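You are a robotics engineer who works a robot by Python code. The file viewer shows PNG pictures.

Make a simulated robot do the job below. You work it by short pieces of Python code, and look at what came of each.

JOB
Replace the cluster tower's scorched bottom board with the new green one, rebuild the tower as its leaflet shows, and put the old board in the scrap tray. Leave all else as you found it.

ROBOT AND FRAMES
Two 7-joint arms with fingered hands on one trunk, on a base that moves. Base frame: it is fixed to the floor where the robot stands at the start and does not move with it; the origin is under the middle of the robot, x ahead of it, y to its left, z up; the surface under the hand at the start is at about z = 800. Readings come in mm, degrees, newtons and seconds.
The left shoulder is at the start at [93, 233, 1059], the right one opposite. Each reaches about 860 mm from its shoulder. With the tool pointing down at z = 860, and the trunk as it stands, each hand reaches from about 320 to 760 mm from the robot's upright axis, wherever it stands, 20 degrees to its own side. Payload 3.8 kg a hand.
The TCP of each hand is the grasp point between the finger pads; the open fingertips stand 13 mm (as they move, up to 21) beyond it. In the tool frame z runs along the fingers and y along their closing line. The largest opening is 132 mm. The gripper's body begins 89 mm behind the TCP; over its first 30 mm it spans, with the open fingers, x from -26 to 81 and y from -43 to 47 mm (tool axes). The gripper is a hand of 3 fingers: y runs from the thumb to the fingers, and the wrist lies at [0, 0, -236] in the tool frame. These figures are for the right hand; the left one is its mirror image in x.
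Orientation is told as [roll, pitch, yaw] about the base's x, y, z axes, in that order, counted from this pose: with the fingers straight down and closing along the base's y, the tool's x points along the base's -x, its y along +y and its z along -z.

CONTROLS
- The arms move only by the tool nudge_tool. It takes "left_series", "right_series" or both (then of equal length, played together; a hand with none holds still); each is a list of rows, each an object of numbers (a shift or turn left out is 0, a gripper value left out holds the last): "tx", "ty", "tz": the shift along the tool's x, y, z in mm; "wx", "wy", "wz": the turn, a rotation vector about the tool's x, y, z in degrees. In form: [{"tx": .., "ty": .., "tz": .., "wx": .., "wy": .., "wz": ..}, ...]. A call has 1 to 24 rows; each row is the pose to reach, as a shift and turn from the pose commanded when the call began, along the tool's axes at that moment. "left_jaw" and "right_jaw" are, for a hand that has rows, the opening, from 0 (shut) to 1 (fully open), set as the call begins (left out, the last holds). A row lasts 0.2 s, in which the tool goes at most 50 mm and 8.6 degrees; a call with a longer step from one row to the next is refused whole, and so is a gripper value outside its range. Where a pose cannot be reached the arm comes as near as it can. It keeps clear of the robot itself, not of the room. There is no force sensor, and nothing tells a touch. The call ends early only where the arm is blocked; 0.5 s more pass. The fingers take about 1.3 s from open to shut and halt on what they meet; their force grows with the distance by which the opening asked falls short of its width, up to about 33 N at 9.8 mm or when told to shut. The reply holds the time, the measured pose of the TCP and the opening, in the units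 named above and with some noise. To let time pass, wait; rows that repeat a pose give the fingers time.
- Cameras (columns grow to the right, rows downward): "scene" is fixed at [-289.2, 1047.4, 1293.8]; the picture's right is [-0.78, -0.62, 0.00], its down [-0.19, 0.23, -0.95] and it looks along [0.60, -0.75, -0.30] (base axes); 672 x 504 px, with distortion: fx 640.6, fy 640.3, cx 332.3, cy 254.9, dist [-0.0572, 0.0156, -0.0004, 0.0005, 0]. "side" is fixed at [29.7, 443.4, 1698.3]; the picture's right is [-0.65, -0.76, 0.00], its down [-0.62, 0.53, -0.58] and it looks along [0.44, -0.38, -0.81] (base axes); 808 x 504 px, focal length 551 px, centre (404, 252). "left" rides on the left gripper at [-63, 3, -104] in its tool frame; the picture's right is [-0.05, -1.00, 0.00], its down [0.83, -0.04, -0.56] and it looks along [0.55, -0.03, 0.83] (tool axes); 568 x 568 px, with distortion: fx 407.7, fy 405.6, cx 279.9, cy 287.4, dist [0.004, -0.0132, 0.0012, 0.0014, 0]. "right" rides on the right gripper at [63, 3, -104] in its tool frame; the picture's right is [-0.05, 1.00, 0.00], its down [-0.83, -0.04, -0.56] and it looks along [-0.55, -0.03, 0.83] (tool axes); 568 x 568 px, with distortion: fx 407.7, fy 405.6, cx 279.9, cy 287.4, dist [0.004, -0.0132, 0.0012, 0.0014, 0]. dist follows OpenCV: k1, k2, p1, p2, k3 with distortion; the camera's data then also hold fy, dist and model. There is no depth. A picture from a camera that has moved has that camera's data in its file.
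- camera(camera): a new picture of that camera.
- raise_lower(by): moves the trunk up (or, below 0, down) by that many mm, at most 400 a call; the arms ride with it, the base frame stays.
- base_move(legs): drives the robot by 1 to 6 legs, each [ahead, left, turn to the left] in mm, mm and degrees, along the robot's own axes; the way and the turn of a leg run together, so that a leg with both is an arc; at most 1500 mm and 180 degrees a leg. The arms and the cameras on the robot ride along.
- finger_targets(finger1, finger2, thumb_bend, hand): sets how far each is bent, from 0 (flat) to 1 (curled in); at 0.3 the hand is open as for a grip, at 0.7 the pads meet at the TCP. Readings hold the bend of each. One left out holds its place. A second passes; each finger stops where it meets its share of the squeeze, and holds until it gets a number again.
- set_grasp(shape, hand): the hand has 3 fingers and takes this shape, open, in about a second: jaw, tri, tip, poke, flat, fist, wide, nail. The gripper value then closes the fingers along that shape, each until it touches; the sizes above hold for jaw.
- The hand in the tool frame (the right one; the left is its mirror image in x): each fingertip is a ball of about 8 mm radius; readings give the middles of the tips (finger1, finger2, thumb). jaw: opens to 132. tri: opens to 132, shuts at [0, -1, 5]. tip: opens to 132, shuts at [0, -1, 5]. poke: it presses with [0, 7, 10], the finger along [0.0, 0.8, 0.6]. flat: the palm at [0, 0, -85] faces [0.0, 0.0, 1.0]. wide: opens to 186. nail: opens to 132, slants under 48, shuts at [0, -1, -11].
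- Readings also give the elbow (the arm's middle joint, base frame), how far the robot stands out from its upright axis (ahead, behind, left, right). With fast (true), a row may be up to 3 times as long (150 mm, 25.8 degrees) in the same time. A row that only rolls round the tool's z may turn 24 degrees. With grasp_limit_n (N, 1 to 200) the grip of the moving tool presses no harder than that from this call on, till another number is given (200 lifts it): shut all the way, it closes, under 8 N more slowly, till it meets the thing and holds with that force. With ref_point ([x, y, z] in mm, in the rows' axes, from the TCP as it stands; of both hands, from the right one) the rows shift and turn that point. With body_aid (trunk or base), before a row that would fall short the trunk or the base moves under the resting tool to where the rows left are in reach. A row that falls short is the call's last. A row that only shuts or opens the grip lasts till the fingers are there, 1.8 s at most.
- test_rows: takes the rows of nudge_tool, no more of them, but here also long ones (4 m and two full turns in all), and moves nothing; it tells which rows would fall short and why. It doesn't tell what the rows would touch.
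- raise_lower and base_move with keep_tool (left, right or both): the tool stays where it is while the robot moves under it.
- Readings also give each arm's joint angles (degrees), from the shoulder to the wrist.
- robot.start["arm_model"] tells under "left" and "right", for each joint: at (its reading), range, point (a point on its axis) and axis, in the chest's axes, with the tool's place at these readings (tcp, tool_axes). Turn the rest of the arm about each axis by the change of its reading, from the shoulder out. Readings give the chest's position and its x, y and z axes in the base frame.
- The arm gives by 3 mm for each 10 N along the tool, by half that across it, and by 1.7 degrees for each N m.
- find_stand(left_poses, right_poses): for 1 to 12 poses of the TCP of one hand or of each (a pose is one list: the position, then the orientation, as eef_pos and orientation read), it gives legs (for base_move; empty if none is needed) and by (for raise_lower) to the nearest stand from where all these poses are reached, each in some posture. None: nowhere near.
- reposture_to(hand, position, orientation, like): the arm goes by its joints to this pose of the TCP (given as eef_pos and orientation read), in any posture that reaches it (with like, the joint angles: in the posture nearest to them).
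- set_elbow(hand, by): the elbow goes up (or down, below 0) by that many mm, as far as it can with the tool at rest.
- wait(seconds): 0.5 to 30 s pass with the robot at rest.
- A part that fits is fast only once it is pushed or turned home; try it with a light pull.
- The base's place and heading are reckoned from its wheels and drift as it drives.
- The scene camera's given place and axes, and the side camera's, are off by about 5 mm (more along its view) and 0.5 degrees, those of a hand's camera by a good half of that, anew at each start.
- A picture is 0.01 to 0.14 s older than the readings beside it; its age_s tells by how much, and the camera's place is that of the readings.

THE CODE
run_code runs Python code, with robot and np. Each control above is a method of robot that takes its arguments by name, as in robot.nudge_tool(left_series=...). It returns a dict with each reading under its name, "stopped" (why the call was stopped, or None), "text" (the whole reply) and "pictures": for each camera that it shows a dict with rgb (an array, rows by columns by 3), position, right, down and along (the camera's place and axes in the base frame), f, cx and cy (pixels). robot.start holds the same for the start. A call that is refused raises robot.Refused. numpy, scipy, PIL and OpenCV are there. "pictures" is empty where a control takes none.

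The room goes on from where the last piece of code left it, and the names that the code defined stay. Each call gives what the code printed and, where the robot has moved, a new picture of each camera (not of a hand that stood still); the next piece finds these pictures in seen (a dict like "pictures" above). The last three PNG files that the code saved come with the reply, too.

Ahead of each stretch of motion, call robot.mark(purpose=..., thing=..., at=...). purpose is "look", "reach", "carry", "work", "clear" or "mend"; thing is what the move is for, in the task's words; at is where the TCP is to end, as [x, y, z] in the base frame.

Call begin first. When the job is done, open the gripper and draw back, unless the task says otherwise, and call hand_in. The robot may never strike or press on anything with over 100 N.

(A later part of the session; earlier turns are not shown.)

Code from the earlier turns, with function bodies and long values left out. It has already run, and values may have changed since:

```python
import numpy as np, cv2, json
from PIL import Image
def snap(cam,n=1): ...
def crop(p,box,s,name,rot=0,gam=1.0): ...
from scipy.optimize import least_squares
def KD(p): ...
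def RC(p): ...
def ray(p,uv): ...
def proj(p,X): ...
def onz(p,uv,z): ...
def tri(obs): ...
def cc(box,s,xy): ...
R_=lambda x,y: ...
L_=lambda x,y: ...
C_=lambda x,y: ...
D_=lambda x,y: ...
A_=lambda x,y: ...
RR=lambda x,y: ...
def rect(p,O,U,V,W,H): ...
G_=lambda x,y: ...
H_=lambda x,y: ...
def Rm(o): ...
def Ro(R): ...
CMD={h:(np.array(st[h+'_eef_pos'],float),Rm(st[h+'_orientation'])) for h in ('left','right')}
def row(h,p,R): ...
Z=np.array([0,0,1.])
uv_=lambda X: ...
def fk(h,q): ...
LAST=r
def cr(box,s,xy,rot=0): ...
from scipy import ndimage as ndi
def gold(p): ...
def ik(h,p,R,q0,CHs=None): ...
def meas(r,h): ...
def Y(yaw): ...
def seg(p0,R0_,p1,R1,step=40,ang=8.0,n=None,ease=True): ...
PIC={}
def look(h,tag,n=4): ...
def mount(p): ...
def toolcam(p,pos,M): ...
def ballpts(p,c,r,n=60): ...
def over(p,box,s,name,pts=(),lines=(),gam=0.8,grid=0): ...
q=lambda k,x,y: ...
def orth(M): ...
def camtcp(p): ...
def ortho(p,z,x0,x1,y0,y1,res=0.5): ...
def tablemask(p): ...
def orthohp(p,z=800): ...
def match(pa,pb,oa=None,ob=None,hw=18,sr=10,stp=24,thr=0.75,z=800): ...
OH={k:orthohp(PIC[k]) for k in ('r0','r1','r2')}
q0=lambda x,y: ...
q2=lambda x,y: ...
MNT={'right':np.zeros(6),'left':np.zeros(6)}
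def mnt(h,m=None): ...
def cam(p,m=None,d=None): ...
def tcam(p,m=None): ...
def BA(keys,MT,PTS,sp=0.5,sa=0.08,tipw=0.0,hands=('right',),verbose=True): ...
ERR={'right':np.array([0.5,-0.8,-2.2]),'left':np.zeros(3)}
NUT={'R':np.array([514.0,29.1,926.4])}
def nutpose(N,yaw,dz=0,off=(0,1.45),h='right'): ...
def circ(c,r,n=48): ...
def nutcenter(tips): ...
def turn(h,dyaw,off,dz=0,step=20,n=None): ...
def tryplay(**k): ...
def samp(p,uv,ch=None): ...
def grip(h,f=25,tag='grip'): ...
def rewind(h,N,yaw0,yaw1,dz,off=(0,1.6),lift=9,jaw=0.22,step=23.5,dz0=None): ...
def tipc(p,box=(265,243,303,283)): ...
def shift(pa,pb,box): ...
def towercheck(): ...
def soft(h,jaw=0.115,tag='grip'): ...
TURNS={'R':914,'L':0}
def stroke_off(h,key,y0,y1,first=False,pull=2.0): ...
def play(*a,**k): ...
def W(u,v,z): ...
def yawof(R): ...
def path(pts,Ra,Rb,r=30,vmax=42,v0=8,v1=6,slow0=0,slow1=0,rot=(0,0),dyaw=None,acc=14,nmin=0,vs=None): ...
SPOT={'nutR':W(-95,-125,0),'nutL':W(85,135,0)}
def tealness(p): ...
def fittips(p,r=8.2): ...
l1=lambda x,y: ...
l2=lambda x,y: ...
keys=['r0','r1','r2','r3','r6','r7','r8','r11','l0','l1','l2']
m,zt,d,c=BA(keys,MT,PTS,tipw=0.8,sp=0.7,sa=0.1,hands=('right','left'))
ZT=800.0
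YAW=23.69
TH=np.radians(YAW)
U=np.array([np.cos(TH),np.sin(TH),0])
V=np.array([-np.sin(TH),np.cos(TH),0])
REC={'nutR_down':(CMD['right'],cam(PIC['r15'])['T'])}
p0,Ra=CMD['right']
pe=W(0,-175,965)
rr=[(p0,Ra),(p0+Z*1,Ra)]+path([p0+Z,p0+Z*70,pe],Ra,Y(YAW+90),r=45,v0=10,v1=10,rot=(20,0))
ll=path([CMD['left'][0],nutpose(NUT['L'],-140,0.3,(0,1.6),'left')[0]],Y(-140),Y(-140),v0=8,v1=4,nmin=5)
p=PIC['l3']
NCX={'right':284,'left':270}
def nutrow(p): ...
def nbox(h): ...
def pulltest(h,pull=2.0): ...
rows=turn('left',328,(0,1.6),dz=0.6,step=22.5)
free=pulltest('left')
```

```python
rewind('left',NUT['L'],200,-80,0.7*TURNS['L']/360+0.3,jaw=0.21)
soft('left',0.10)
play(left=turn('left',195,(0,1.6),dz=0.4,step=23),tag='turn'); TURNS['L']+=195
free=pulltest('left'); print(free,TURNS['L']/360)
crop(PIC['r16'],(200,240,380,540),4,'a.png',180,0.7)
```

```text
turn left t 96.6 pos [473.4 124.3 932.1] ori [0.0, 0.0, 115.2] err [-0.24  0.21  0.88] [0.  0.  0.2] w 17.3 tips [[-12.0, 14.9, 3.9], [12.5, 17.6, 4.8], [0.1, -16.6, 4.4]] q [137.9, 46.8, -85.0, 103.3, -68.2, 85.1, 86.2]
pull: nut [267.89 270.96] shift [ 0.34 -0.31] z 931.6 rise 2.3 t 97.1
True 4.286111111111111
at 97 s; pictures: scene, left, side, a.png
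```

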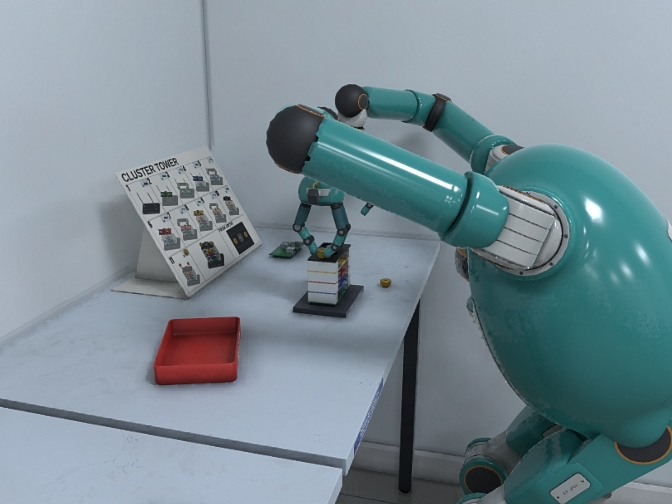

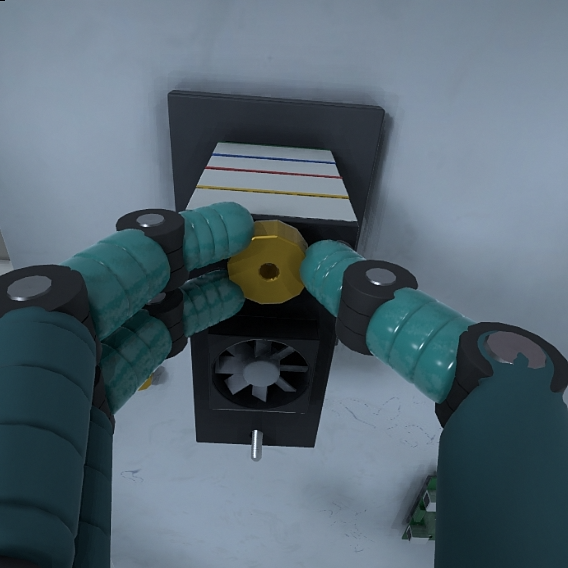

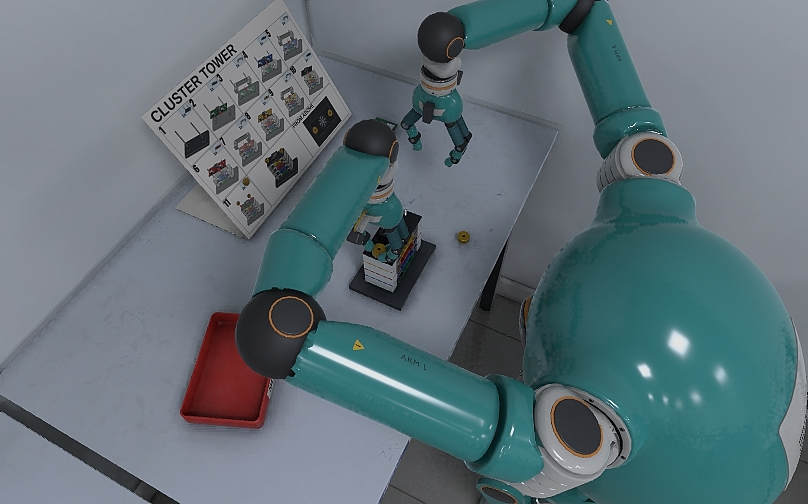

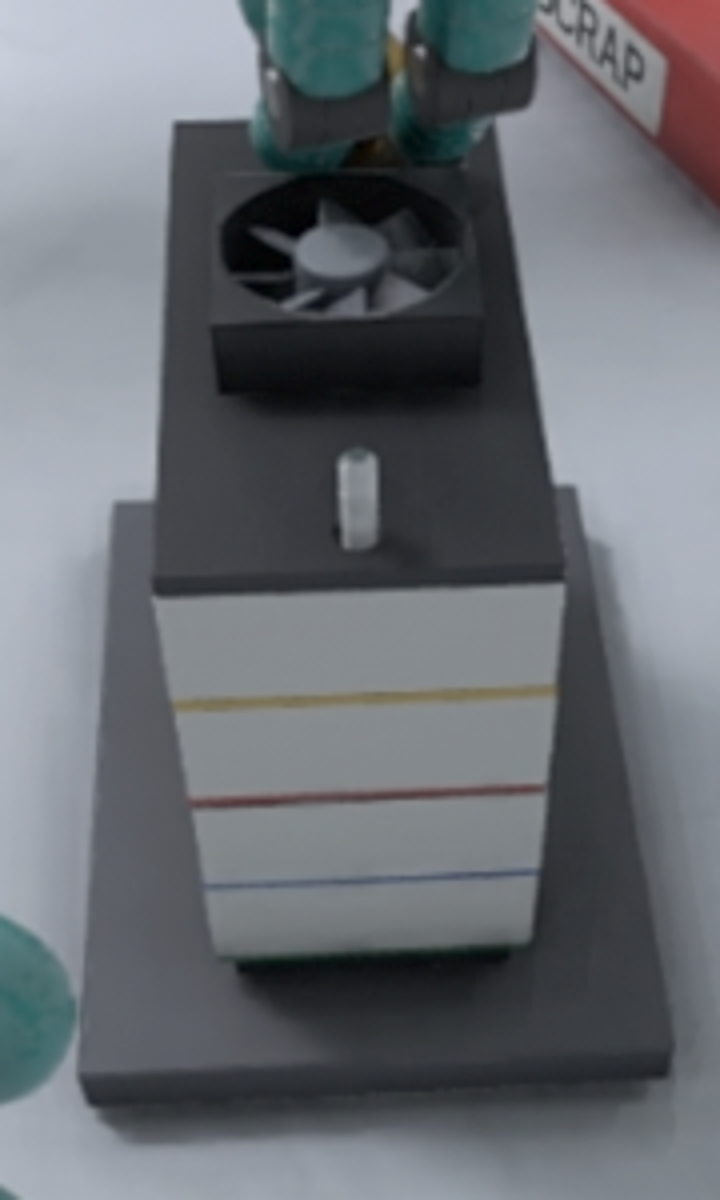

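```python
PITCH=0.8
SPOT['nutL']=W(85,130,0)
p0,Ra=CMD['left']; pe,Rb=nutpose([*SPOT['nutL'][:2],815.9-1.2],115,0,(0,1.6),'left')
ll=path([p0,p0+Z*32,np.r_[pe[:2],p0[2]+32],pe],Ra,Rb,r=(16,40),v0=6,slow0=12,v1=3,slow1=3)
ERR['right']=np.array([0.5,-0.6,-0.7])
pr,Rr=CMD['right']; rr=path([pr,W(0,0,958)-ERR['right']],Rr,Y(YAW+90),v0=4,v1=8,nmin=len(ll)-3); rr=[(pr,Rr)]*3+rr
robot.mark(purpose='carry',thing='left nut',at=[float(x) for x in pe])
play(right=rr,left=ll); look('left','l10'); look('right','r17',6)
print(shift(PIC['tb'],PIC['l10'],nbox('left')),cam(PIC['l10'])['T'][0])
p=PIC['r17'];c_=cam(p)
def rectw(u0,u1,v0,v1,z): return np.array([W(u0,v0,z),W(u1,v0,z),W(u1,v1,z),W(u0,v1,z)])
over(p,(120,0,450,430),2.6,'a.png',lines=[proj(c_,rectw(-29,29,-60,60,911.6)),proj(c_,rectw(-20,20,-20,20,923.6)),proj(c_,circ(W(0,52,925.7),1.5)),proj(c_,circ(W(0,-52,925.7),1.5))])
```

```text
right t 100.1 pos [494.4  77.2 957.8] ori [-0.1, 0.2, 113.7] err [ 1.52  0.5  -0.9 ] [-0.14 -0.17  0.01] w 52.4 tips [[11.9, 33.2, 4.9], [-11.8, 33.8, 5.4], [0.3, -34.2, 4.4]] q [134.0, 54.5, -77.1, 107.3, 111.4, -92.4, -96.9]
 left t 100.1 pos [518.6 229.3 817.8] ori [-0.1, -0.1, 115.0] err [-1.53 -0.37  2.4 ] [ 0.13 -0.05 -0.  ] w 17.0 tips [[-12.5, 13.3, 4.9], [12.5, 17.6, 4.8], [0.1, -16.6, 4.4]] q [124.4, 52.3, -91.9, 96.7, -79.5, 76.9, 70.4]
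(array([-0.47,  1.26], dtype=float32), 0.96) [517.93 229.35 817.09]
at 100 s; pictures: scene, right, left, side, a.png
```

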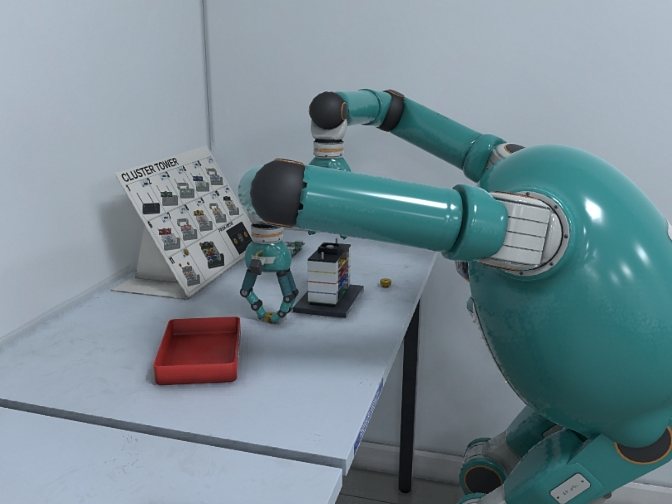

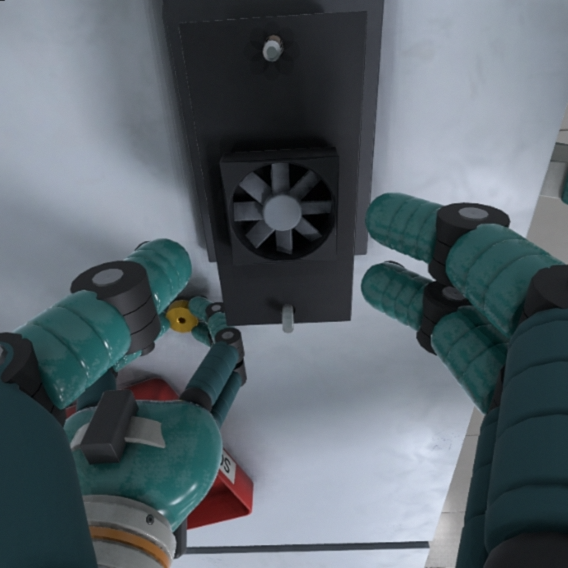

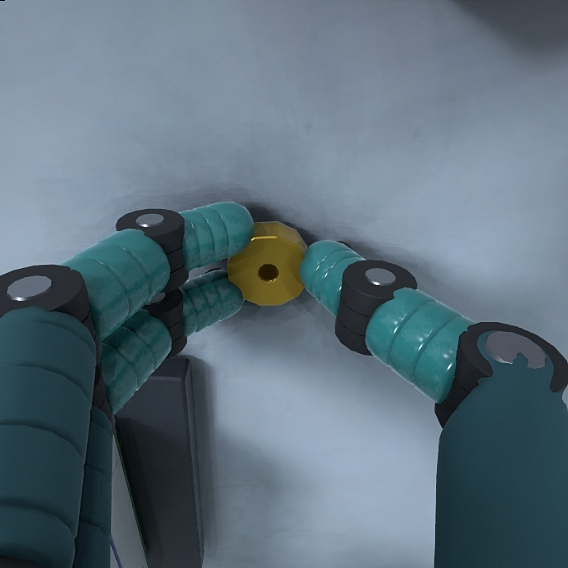

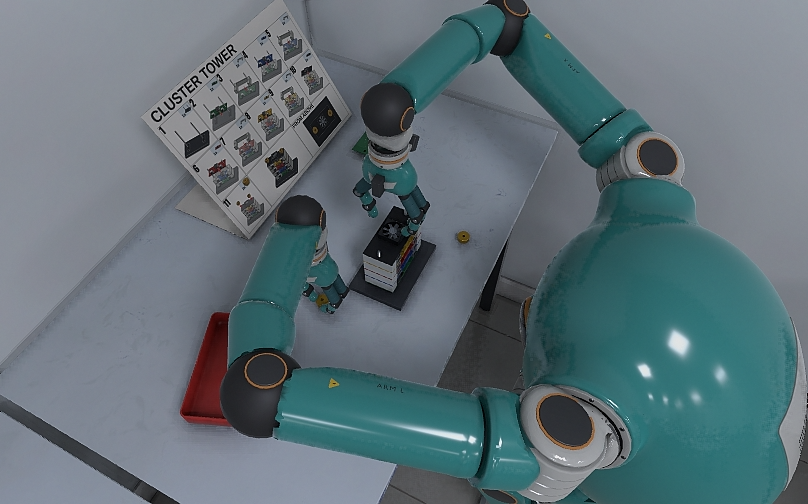

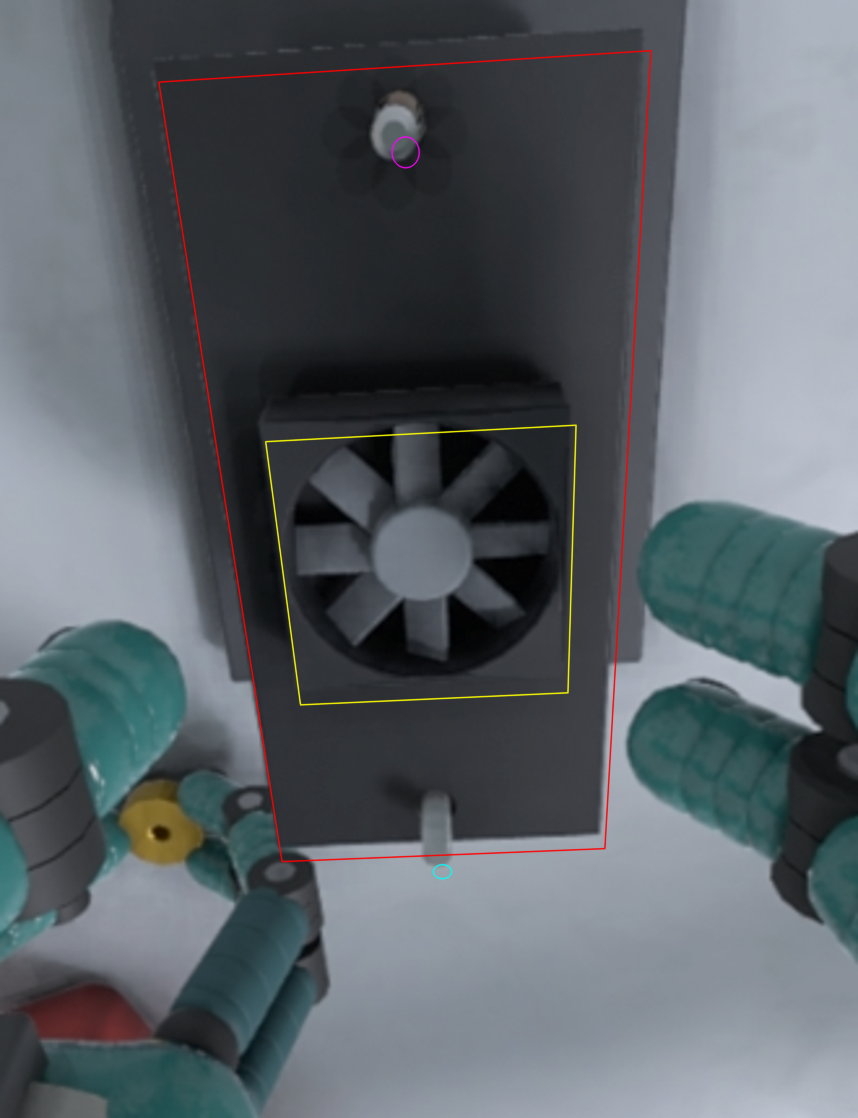

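```python
REF={}
for k in ('r0','r1','r2','r6','r7','l0','l1','l2'):
    dd=d[keys.index(k)]; REF[k]=cam(PIC[k],None,dd); OH[k]=orthohp(REF[k])
def localize(p,extra=None,verbose=True,sp=1.0,sa=0.12):
    c0=cam(p); o=orthohp(c0); Xs=[];us=[]
    for k,rf in REF.items():
        ua,ub=match(rf,c0,OH[k],o,stp=30)
        if len(ua): Xs.append(onz(rf,ua,ZT)); us.append(ub)
    if not Xs: print('no matches'); return c0
    Xs=np.vstack(Xs);us=np.vstack(us)
    def f(x):
        cq=cam(p,None,x); e=[((proj(cq,Xs)-us)/0.5).ravel(),x/np.array([sp]*3+[sa]*3)]
        if extra: e+=[(proj(cq,X)-u)/0.3 for X,u in extra]
        return np.concatenate(e)
    s=least_squares(f,np.zeros(6),loss='cauchy',f_scale=2); cq=cam(p,None,s.x)
    if verbose: print('n',len(Xs),'d',s.x,'med',np.median(abs(s.fun)).round(2),'true',cq['T'][0],'true-cmd',cq['T'][0]-p['cmd'][0],'true-read',cq['T'][0]-p['tcp'][0])
    return cq
for k in ('r15','r16','r17'): cq=localize(PIC[k])
print(onz(cq,cc((120,0),2.6,(394,135)),925.7),uv_(onz(cq,cc((120,0),2.6,(394,135)),925.7)))
for xy in ((153,60),(641,29),(600,833)): print(uv_(onz(cq,cc((120,0),2.6,xy),911.6)))
towercheck()
```

```text
n 9 d [-0.28 -0.91 -1.82 -0.11  0.01  0.19] med 0.58 true [457.77 -74.9  815.22] true-cmd [ 0.85 -0.17 -0.78] true-read [ 0.47 -1.1  -0.48]
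n 181 d [ 0.92 -0.71 -0.64  0.08 -0.17 -0.06] med 0.24 true [563.46 -84.34 963.85] true-cmd [-0.23 -0.18 -1.15] true-read [ 0.56 -0.34 -0.55]
n 33 d [-1.1   0.66  1.08  0.07  0.07 -0.05] med 0.39 true [493.9   77.53 957.53] true-cmd [ 1.02  0.83 -1.17] true-read [-0.5   0.33 -0.27]
[514.82  28.11 925.7 ] [  0.35 -52.56 925.7 ]
[ 28.61 -61.11 911.6 ]
[-28.76 -61.01 911.6 ]
[-29.01  58.59 911.6 ]
[('side FL', array([ 1.12, -0.01], dtype=float32), 0.64), ('side NL', array([ 0.14, -0.23], dtype=float32), 0.99), ('side NR', array([-0.09, -0.2 ], dtype=float32), 0.99), ('scene FL', array([0.92, 0.05], dtype=float32), 0.76), ('scene NL', array([ 0.02, -0.14], dtype=float32), 1.0), ('scene NR', array([-0.18, -0.04], dtype=float32), 1.0)]
at 100 s; pictures: none, as the robot has not moved
```

```python
REC['nutL_down']=(CMD['left'],cam(PIC['l10'])['T'])
ERR['right']=np.array([1.0,0.6,-1.0]); YG=YAW+90
pl,Rl=CMD['left']
ll=[(pl,Rl),(pl+Z*1,Rl)]+path([pl+Z,pl+Z*80,W(24,180,955)],Rl,Y(YG),r=45,v0=10,v1=10,rot=(20,0))
g=W(-0.35,-0.8,925.5)-ERR['right']
rr=path([CMD['right'][0],g],Y(YG),Y(YG),v0=6,v1=3,nmin=6)
robot.mark(purpose='reach',thing='fan lid',at=[float(x) for x in g])
play(right=rr,left=ll,lj=0.22,rj=0.38); look('right','lid_pre'); look('left','l11')
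QUIET=False
grip('right',15); look('right','lid_grip')
REC['lid']={'tower':CMD['right']}
Image.fromarray(np.hstack([over(PIC[k],(120,0,450,430),2.2,None,gam=0.6) for k in ('lid_pre','lid_grip')])).save('a.png')
```

```text
right t 102.2 pos [491.8  74.  925.6] ori [-0.1, 0.2, 113.7] err [-0.58 -0.63 -0.9 ] [-0.14 -0.17  0.01] w 50.0 tips [[12.9, 33.4, 5.4], [-11.9, 32.6, 4.8], [-0.1, -34.8, 4.2]] q [130.1, 54.6, -78.5, 110.5, 107.7, -89.1, -95.4]
 left t 102.2 pos [441.7 249.8 956.9] ori [-0.1, 0.0, 113.8] err [-1.34 -0.77  1.9 ] [ 0.04 -0.09  0.11] w 28.6 tips [[-12.4, 22.8, 5.0], [11.5, 21.8, 5.0], [0.1, -23.3, 3.2]] q [135.2, 67.3, -84.1, 109.9, -67.6, 89.7, 71.5]
grip right t 103.6 pos [492.3  74.2 925.6] ori [-0.1, 0.2, 113.7] err [-0.08 -0.43 -0.9 ] [-0.14 -0.17  0.01] w 36.5 tips [[11.8, 25.6, 5.0], [-11.8, 24.5, 5.1], [-0.3, -26.4, 4.5]] q [130.1, 54.6, -78.5, 110.4, 107.7, -89.2, -95.5]
at 104 s; pictures: scene, right, left, side, a.png
```

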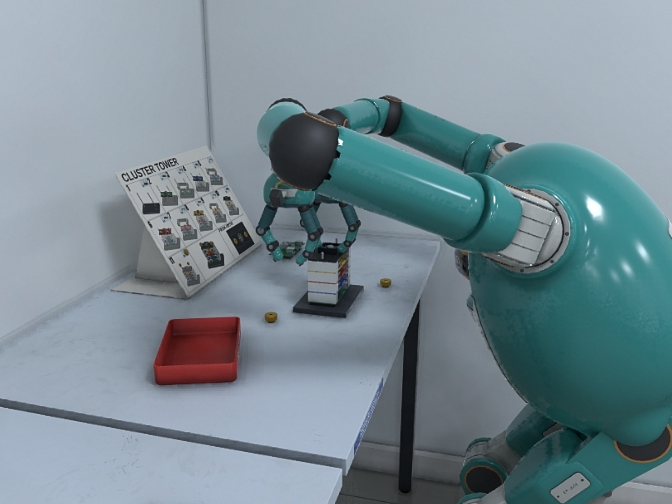

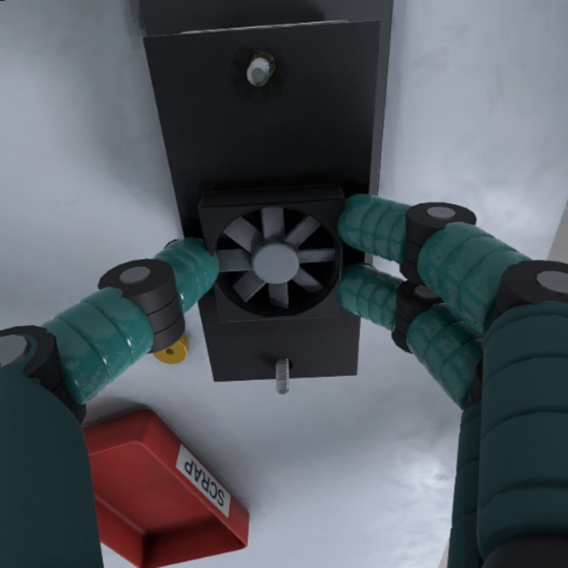

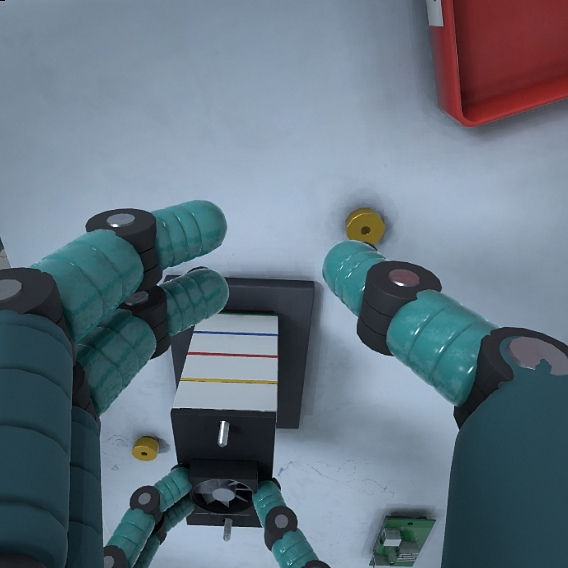

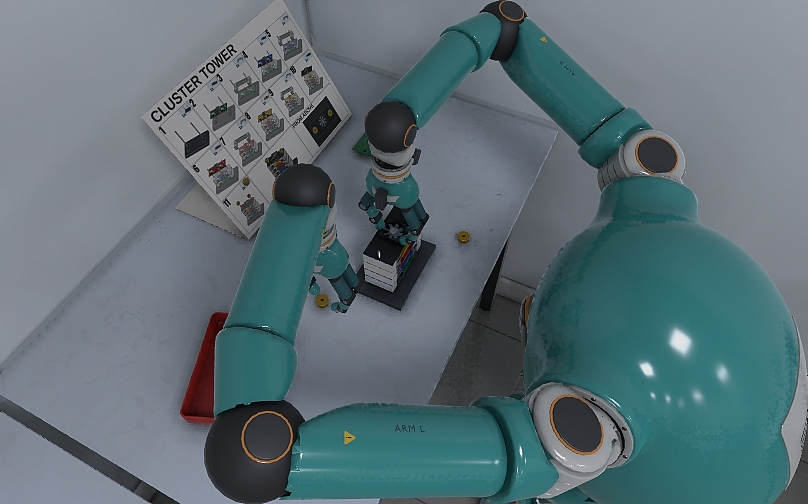

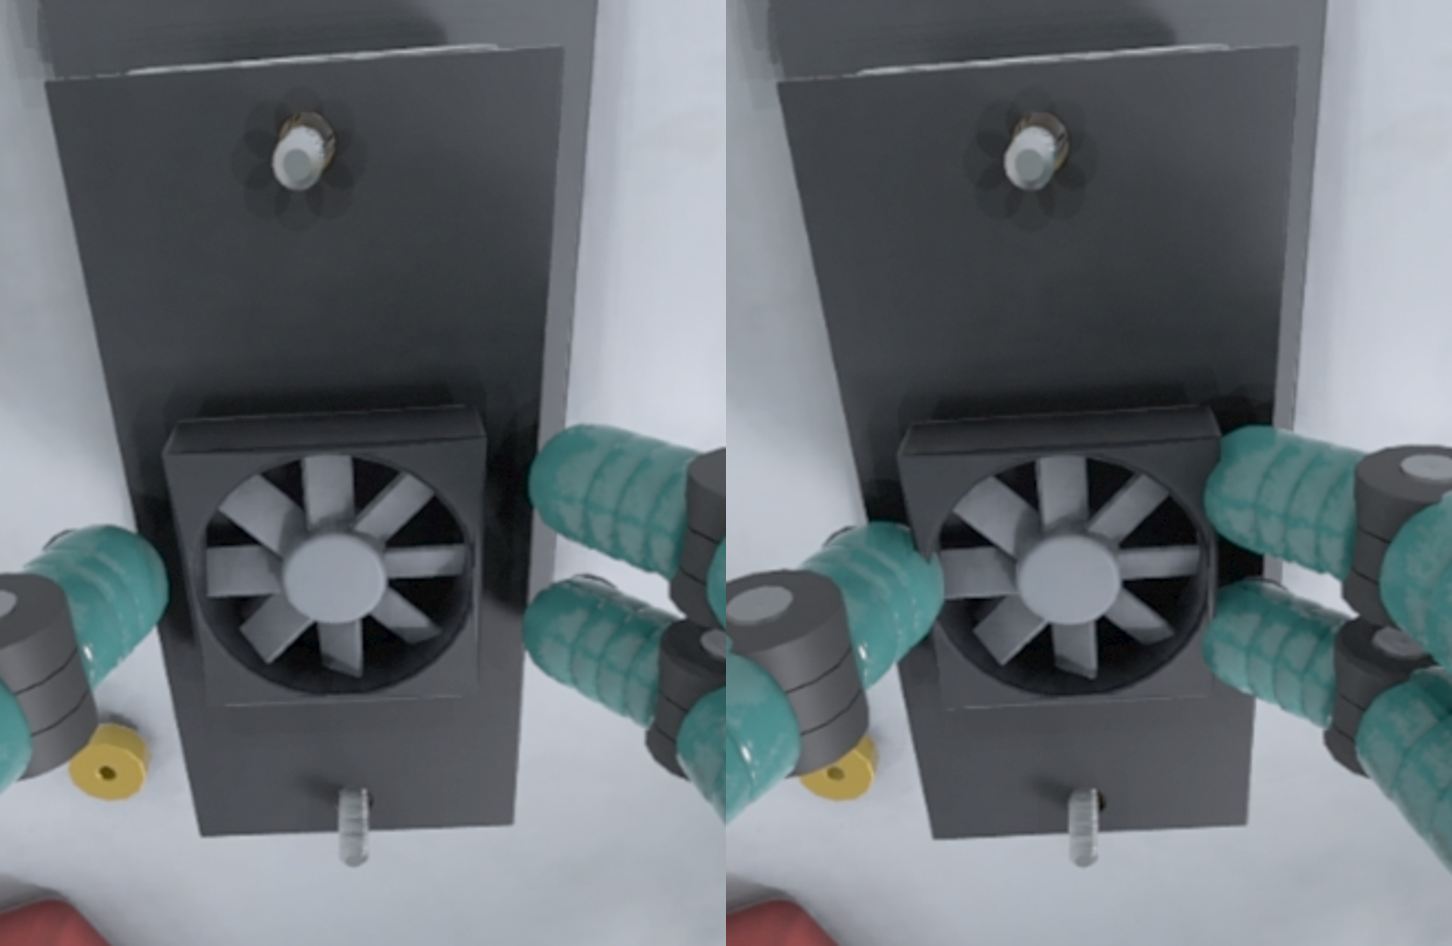

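```python
robot.mark(purpose='carry',thing='fan lid',at=[float(x) for x in W(80,-175,817)])
p0,Ra=CMD['right']
play(right=path([p0,p0+Z*24],Ra,Ra,v0=4,v1=5,vmax=7)); look('right','lid_up',6); look('left','l12',6)
REC['lid']['hover']=CMD['right']
def onplane(p,uv,P0,n):
    d=ray(p,uv); o=p['position']; t=((P0-o)@n)/(d@n); return o+d*(t[...,None] if d.ndim>1 else t)
def endprofile(cq,v,us,z0=800,z1=930):
    zs=np.arange(z0,z1,0.1); X=np.array([[W(u,v,z) for z in zs] for u in us]); uv=proj(cq,X.reshape(-1,3)).reshape(len(us),-1,2)
    return zs,np.stack([samp(cq,uv,ch).mean(0) for ch in np.eye(3)],1)
import matplotlib; matplotlib.use('Agg'); import matplotlib.pyplot as plt
fig,ax=plt.subplots(2,1,figsize=(14,7))
for a_,(k,v) in zip(ax,(('r16',-60.6),('l11',59.4))):
    cq=localize(PIC[k]); zs,pr=endprofile(cq,v,np.linspace(0,20,9))
    for i,cname in enumerate('rgb'): a_.plot(zs,pr[:,i],cname)
    a_.set_xticks(np.arange(800,931,5)); a_.grid()
plt.tight_layout(); plt.savefig('a.png'); plt.close()
Image.fromarray(np.hstack([over(PIC['lid_up'],(120,0,450,430),2.2,None,gam=0.6),over(PIC['l12'],(140,353,310,568),4.4,None,gam=0.6)[::-1,::-1]])).save('b.png')
```

```text
right t 104.7 pos [492.   73.  950.6] ori [-0.1, 0.2, 113.7] err [-0.38 -1.63  0.1 ] [-0.14 -0.17  0.01] w 36.5 tips [[11.8, 25.6, 5.0], [-11.8, 24.5, 5.1], [-0.3, -26.4, 4.5]] q [131.9, 55.0, -76.6, 109.2, 110.1, -91.7, -96.0]
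Traceback (most recent call last):
  File "code37", line 11, in <module>
    import matplotlib; matplotlib.use('Agg'); import matplotlib.pyplot as plt
    ^^^^^^^^^^^^^^^^^
ModuleNotFoundError: No module named 'matplotlib'
at 105 s; pictures: scene, right, side
```

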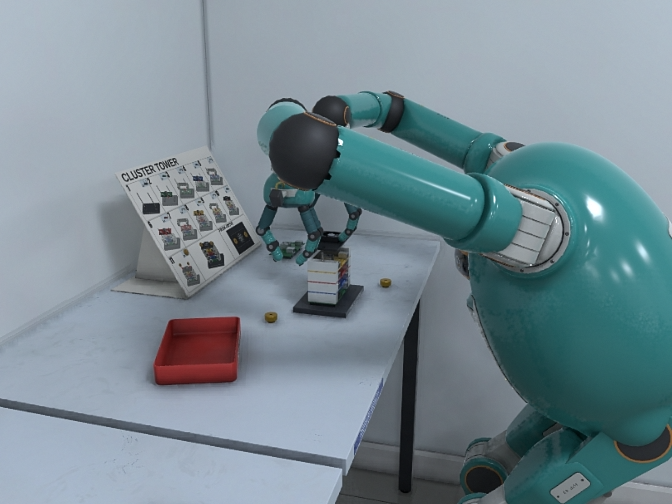

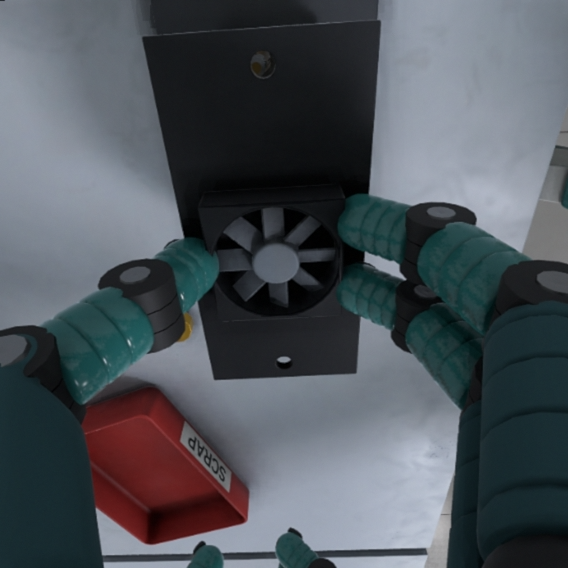

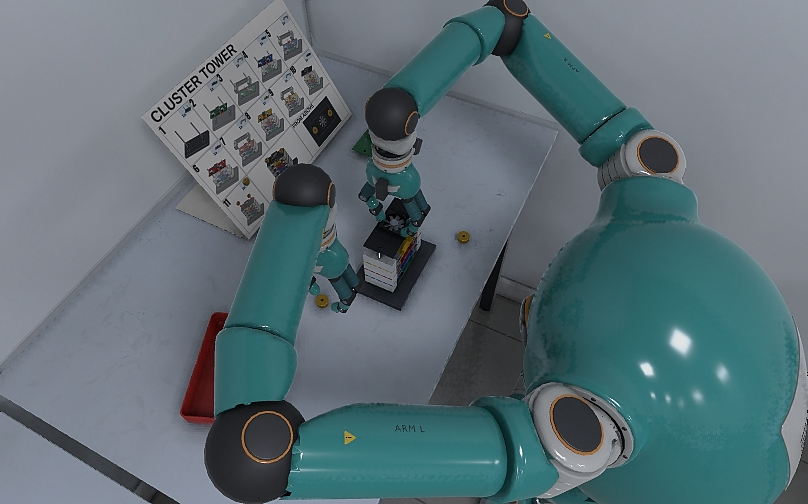

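```python
ims=[]
for k,v in (('r16',-60.6),('l11',59.4)):
    cq=localize(PIC[k]); im=rect(cq,W(-35,v,935),U*70,-Z*140,561,1121).copy()
    im=(255*(im/255.)**0.7).astype(np.uint8)
    for z in range(800,935,5):
        y=(935-z)*8; cv2.line(im,(0,y),(30,y),(255,0,0),1); cv2.putText(im,str(z),(32,y+4),0,0.4,(255,0,0))
    ims.append(im)
    zs,pr=endprofile(cq,v,np.linspace(0,20,9)); sat=pr.max(1)-pr.min(1); g=np.gradient(ndi.gaussian_filter1d(pr.mean(1),3))
    from scipy.signal import find_peaks
    print(k,'colour peaks',zs[find_peaks(ndi.gaussian_filter1d(pr[:,[0,2]].min(1)*-1,3),prominence=25)[0]],'edges',zs[find_peaks(abs(g),height=0.8)[0]])
Image.fromarray(np.hstack(ims)).save('a.png')
Image.fromarray(np.hstack([over(PIC['lid_up'],(200,10,330,120),6,None,gam=0.6),over(PIC['l12'],(150,403,315,568),4,None,gam=0.6)[::-1,::-1]])).save('b.png')
```

```text
n 181 d [ 0.92 -0.71 -0.64  0.08 -0.17 -0.06] med 0.24 true [563.46 -84.34 963.85] true-cmd [-0.23 -0.18 -1.15] true-read [ 0.56 -0.34 -0.55]
r16 colour peaks [843.  865.1 887.7] edges [822.1 842.  844.  863.9 866.2 886.3 888.8 908.8]
n 77 d [-0.03  0.02 -0.08 -0.06 -0.05 -0.03] med 0.18 true [441.2  249.85 957.  ] true-cmd [-1.83 -0.72  2.  ] true-read [-0.5   0.05  0.1 ]
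l11 colour peaks [818.5 842.9 864.2 886.7 914.6] edges [815.3 821.6 839.9 841.9 843.9 845.6 861.8 863.2 865.3 885.5 887.3 888.4 889.6 907.  908.2 909.5 915.7 929.5]
at 105 s; pictures: a.png, b.png
```

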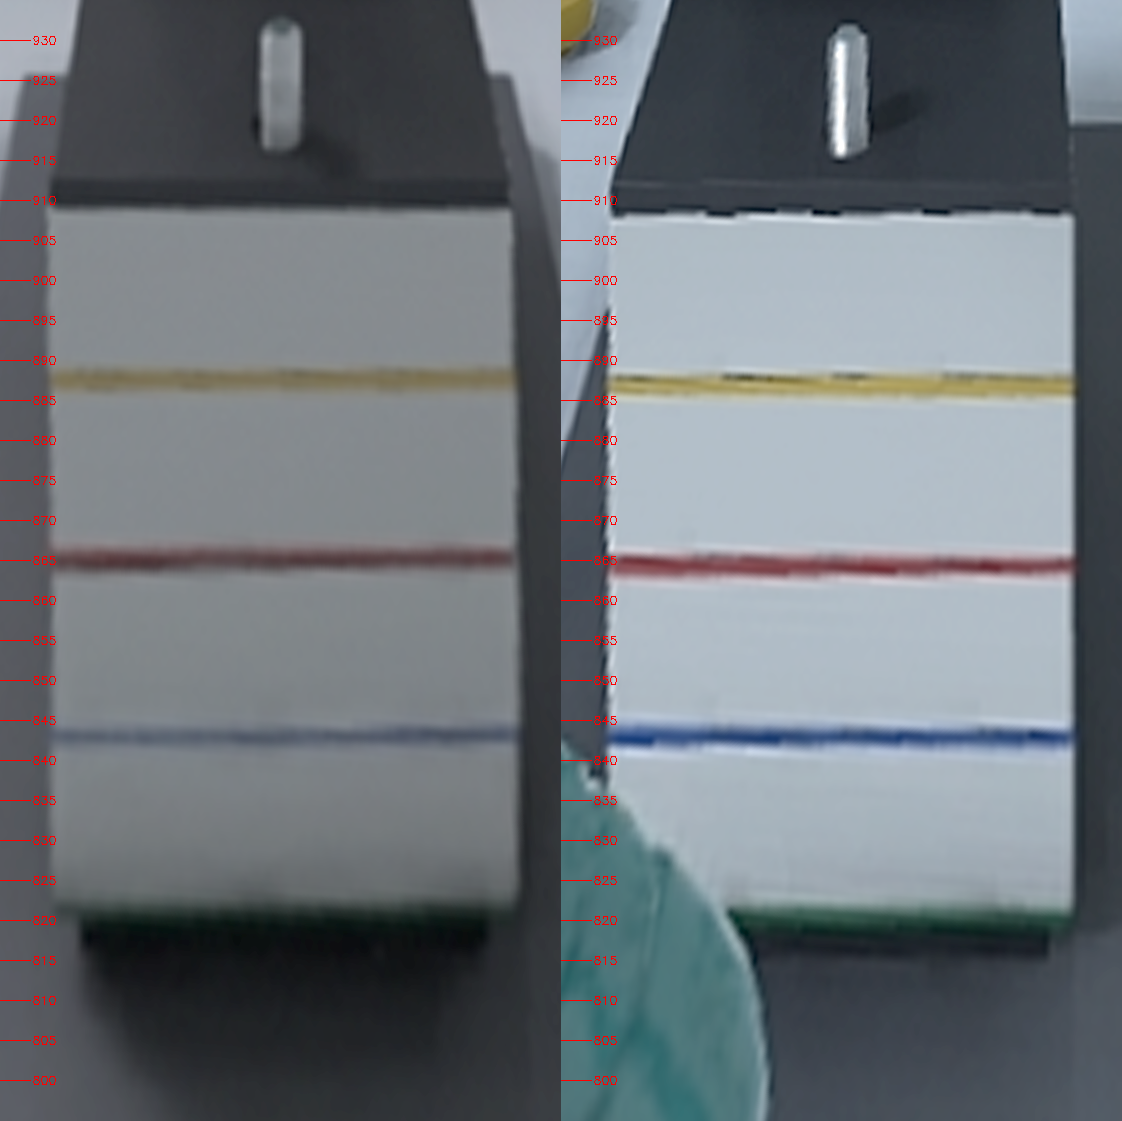

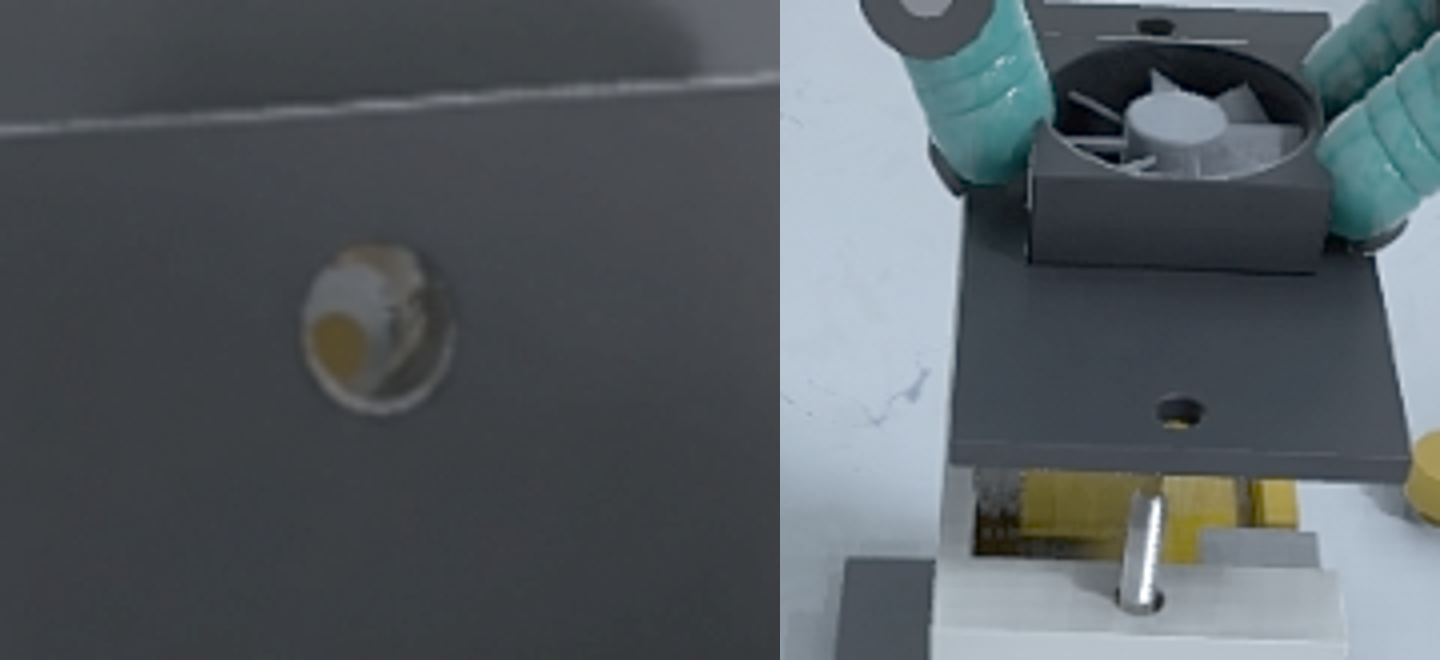

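```python
SPOT.update(lid=W(80,-175,0),yellow=W(-10,-175,0),red=W(170,-140,0),blue=W(150,0,0))
def carry_out(h,spot,zend,zt,Rb=None,first=None,r2=45):
    p0,Ra=CMD[h]; Rb=Ra if Rb is None else Rb; pe=np.r_[spot[:2],zend]-ERR[h]; zt=zt-ERR[h][2]
    return path([p0,np.r_[p0[:2],zt],np.r_[pe[:2],zt],pe],Ra,Rb,r=(first or 10,r2),v0=6,v1=3,slow1=3)
rr=carry_out('right',SPOT['lid'],816.6,960)
print(np.array([uv_(x[0]) for x in rr]))
play(right=rr); look('right','lid_down'); look('left','l13',8)
print(shift(PIC['lid_up'],PIC['lid_down'],(215,190,335,320)))
REC['lid']['table']=CMD['right']
over(PIC['l13'],(150,383,315,568),6,'a.png',gam=0.8)
s=snap('side',8); crop(s,(345,190,440,300),9,'b.png',0,0.8)
```

```text
[[   0.53   -5.36  960.06]
 [  10.24  -26.42  961.  ]
 [  24.87  -58.14  961.  ]
 [  41.07  -93.25  961.  ]
 [  57.26 -128.36  961.  ]
 [  72.73 -161.9   952.53]
 [  78.8  -175.05  918.18]
 [  78.84 -175.15  879.57]
 [  78.84 -175.15  848.  ]
 [  78.84 -175.15  828.28]
 [  78.84 -175.15  820.37]
 [  78.84 -175.15  817.6 ]]
 right t 107.3 pos [637.1 -53.9 818. ] ori [-0.1, 0.2, 113.7] err [ 1.15 -1.29  0.4 ] [-0.14 -0.17  0.01] w 36.4 tips [[11.8, 25.6, 5.0], [-11.8, 24.5, 5.1], [-1.1, -25.9, 3.9]] q [111.5, 73.7, -81.5, 104.7, 95.8, -81.6, -124.3]
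(array([-0.25,  0.24], dtype=float32), 0.98)
at 107 s; pictures: scene, right, side, a.png, b.png
```

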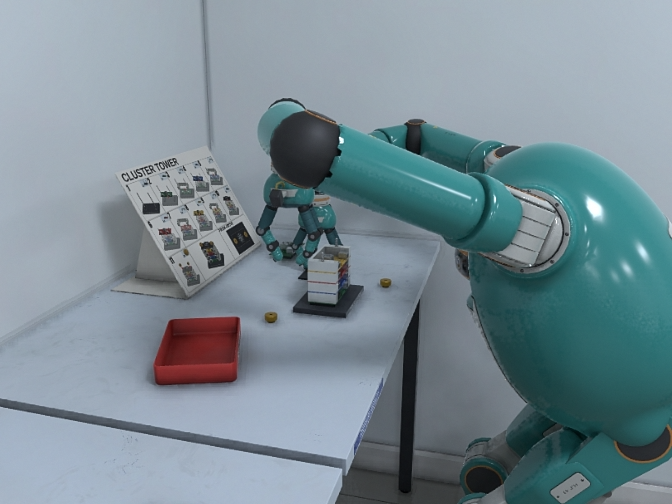

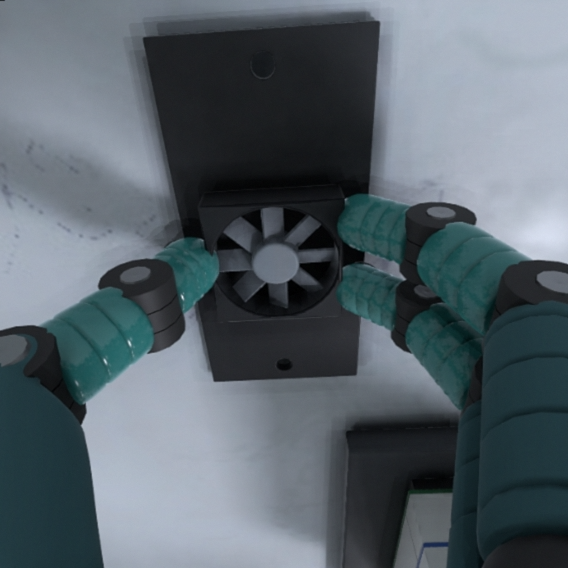

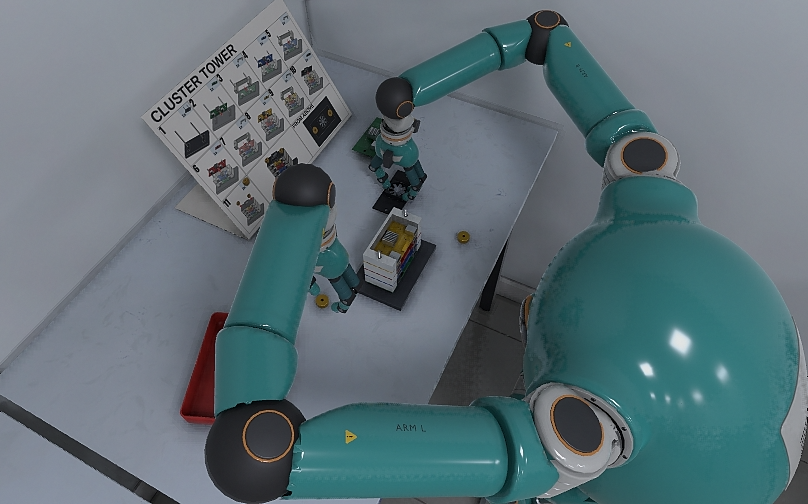

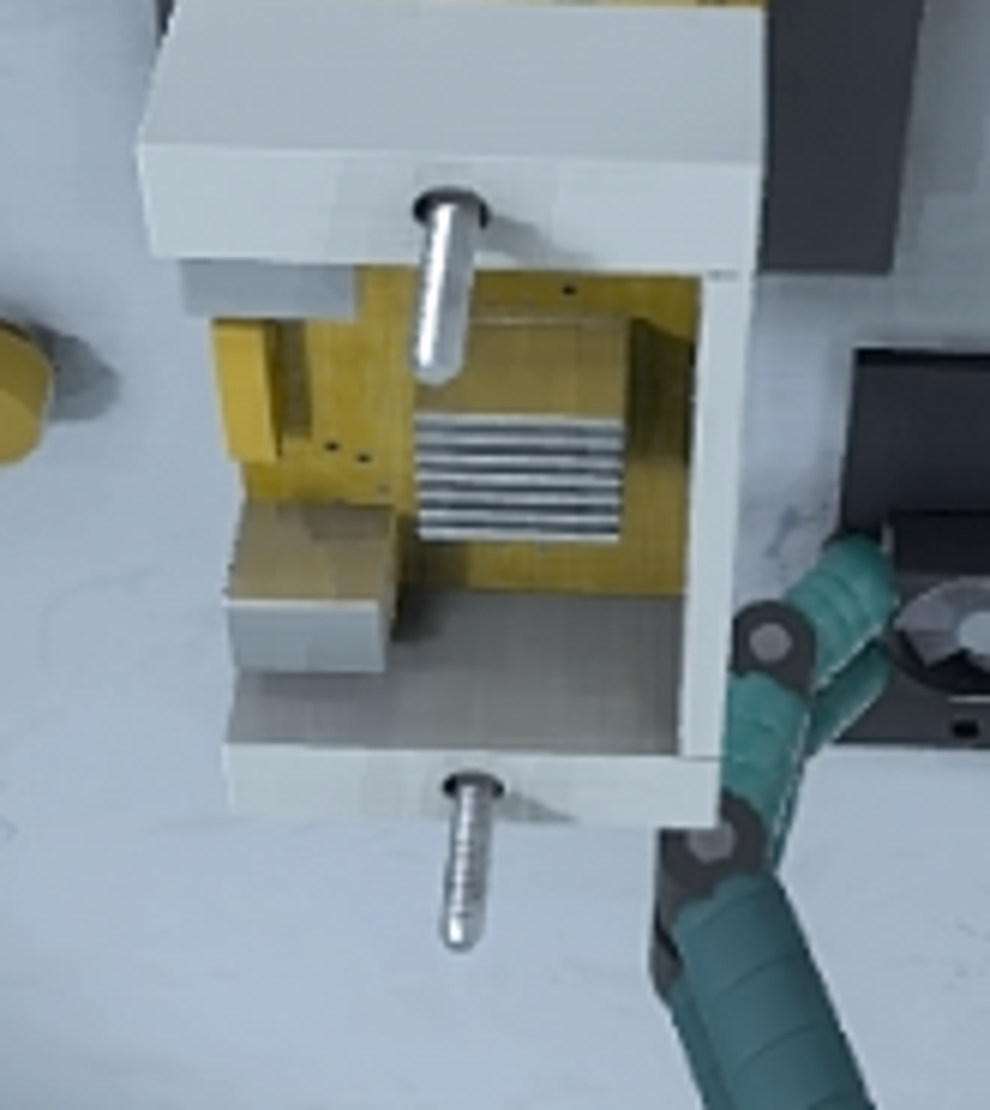

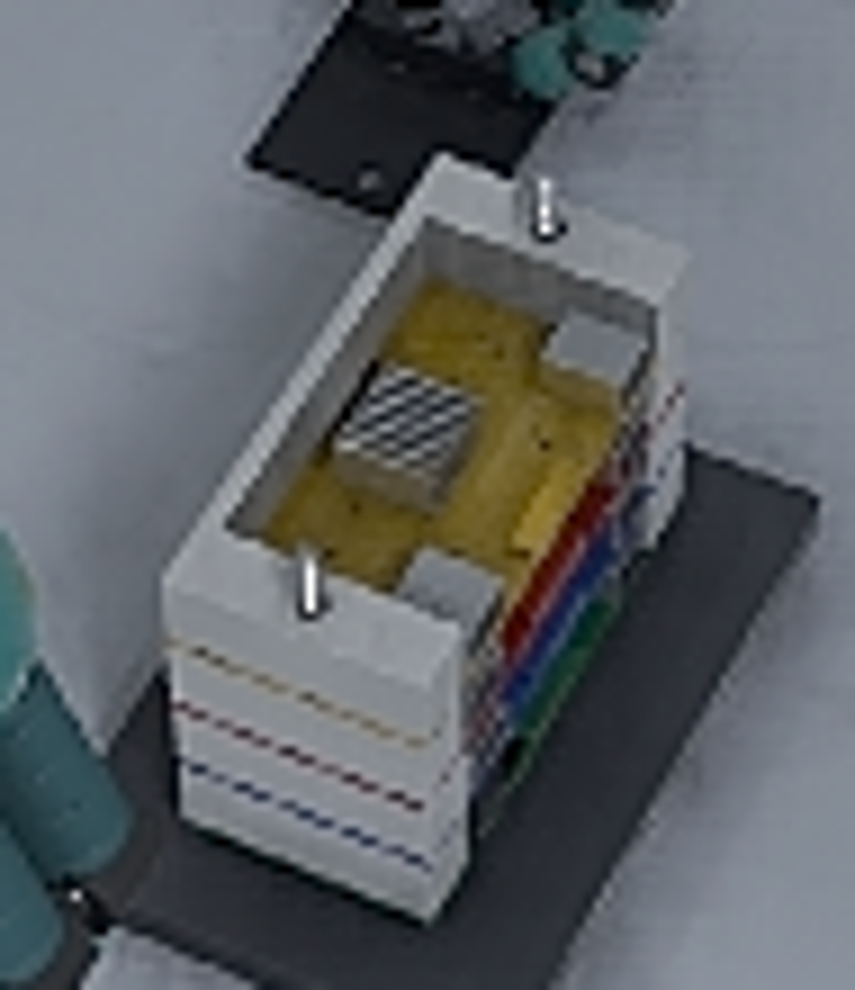

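```python
cq=localize(PIC['l13']); A6=lambda x,y:cc((150,383),6,(x,y))
for n,xy in dict(nearL=(139,145),backL=(765,163),legLin_f=(153,258),wallL_in=(702,277),wallR_in=(679,757),backR=(719,828),nearR=(232,806),legRin_f=(225,743),holeL=(450,208),holeR=(473,787)).items():
    print(n,uv_(onz(cq,A6(*xy),908.2)))
b0=onz(cq,A6(630,321),887.9); b1=onz(cq,A6(415,318),887.9); print('sink foot',uv_(b0),uv_(b1))
tp=onplane(cq,A6(626,421),b0,V); print('sink top',uv_(tp),uv_(onplane(cq,A6(415,415),b0,V)),uv_(onz(cq,A6(620,543),tp[2])),uv_(onz(cq,A6(419,537),tp[2])))
pf=onz(cq,A6(393,508),887.9); pt=onplane(cq,A6(382,601),pf,V); print('port',uv_(pf),uv_(pt),uv_(onz(cq,A6(385,672),pt[2])),uv_(onz(cq,A6(232,668),pt[2])))
print('label',[uv_(onz(cq,A6(*xy),893.5)) for xy in ((232,460),(277,460))])
print('tips',uv_(onplane(cq,A6(438,372),W(0,51.6,0),V)),uv_(onplane(cq,A6(460,940),W(0,-52.4,0),V)))
# finger geometry from pin heads in the right picture (x known)
def pin(p,uv,x): return onplane(tcam(p),np.array(uv,float),np.array([x,0,0]),np.array([1.,0,0]))
for k,a_ in (('lid_grip',((439,212),(552,281),(135,273),(8,350))),('r14',((399,212),(516,277),(170,271),(35,345)))):
    print(k,PIC[k]['tips'].tolist(),pin(PIC[k],a_[0],22.5),pin(PIC[k],a_[1],23.5),pin(PIC[k],a_[2],11),pin(PIC[k],a_[3],12.5))
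s=snap('scene',6); crop(s,(255,160,365,290),8,'a.png',0,0.8)
```

```text
n 66 d [ 1.92  1.41  0.06 -0.13  0.03  0.02] med 0.17 true [441.32 250.15 956.35] true-cmd [-1.71 -0.43  1.35] true-read [-0.38  0.05 -0.05]
nearL [-28.68  59.97 908.2 ]
backL [ 28.93  60.58 908.2 ]
legLin_f [-28.82  43.73 908.2 ]
wallL_in [ 23.71  43.71 908.2 ]
wallR_in [ 24.17 -43.93 908.2 ]
backR [ 29.44 -59.79 908.2 ]
nearR [-28.46 -57.93 908.2 ]
legRin_f [-28.26 -43.79 908.2 ]
holeL [ -0.3  52.6 908.2]
holeR [  0.18 -51.97 908.2 ]
sink foot [ 16.46   8.75 887.9 ] [ -7.35   7.99 887.9 ]
sink top [ 16.65   8.75 900.35] [ -5.79   8.75 900.46] [ 16.4  -13.89 900.35] [ -6.02 -13.95 900.35]
port [-11.01 -28.31 887.9 ] [-10.77 -28.31 899.53] [-10.96 -43.29 899.53] [-29.02 -43.43 899.53]
label [array([-27.85, -11.1 , 893.5 ]), array([-22.76, -10.82, 893.5 ])]
tips [  0.5   51.6  925.09] [  0.42 -52.4  924.91]
lid_grip [[11.8, 25.6, 5.0], [-11.8, 24.5, 5.1], [-0.3, -26.4, 4.5]] [ 22.5   37.93 -15.97] [ 23.5   45.88 -47.31] [ 11.   -34.75 -17.82] [ 12.5  -49.96 -46.37]
r14 [[12.0, 14.7, 5.2], [-11.5, 16.5, 4.9], [-0.2, -16.1, 4.5]] [ 22.5   29.13 -14.9 ] [ 23.5   40.88 -45.69] [ 11.   -26.09 -17.63] [ 12.5  -45.33 -45.24]
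at 107 s; pictures: a.png
```

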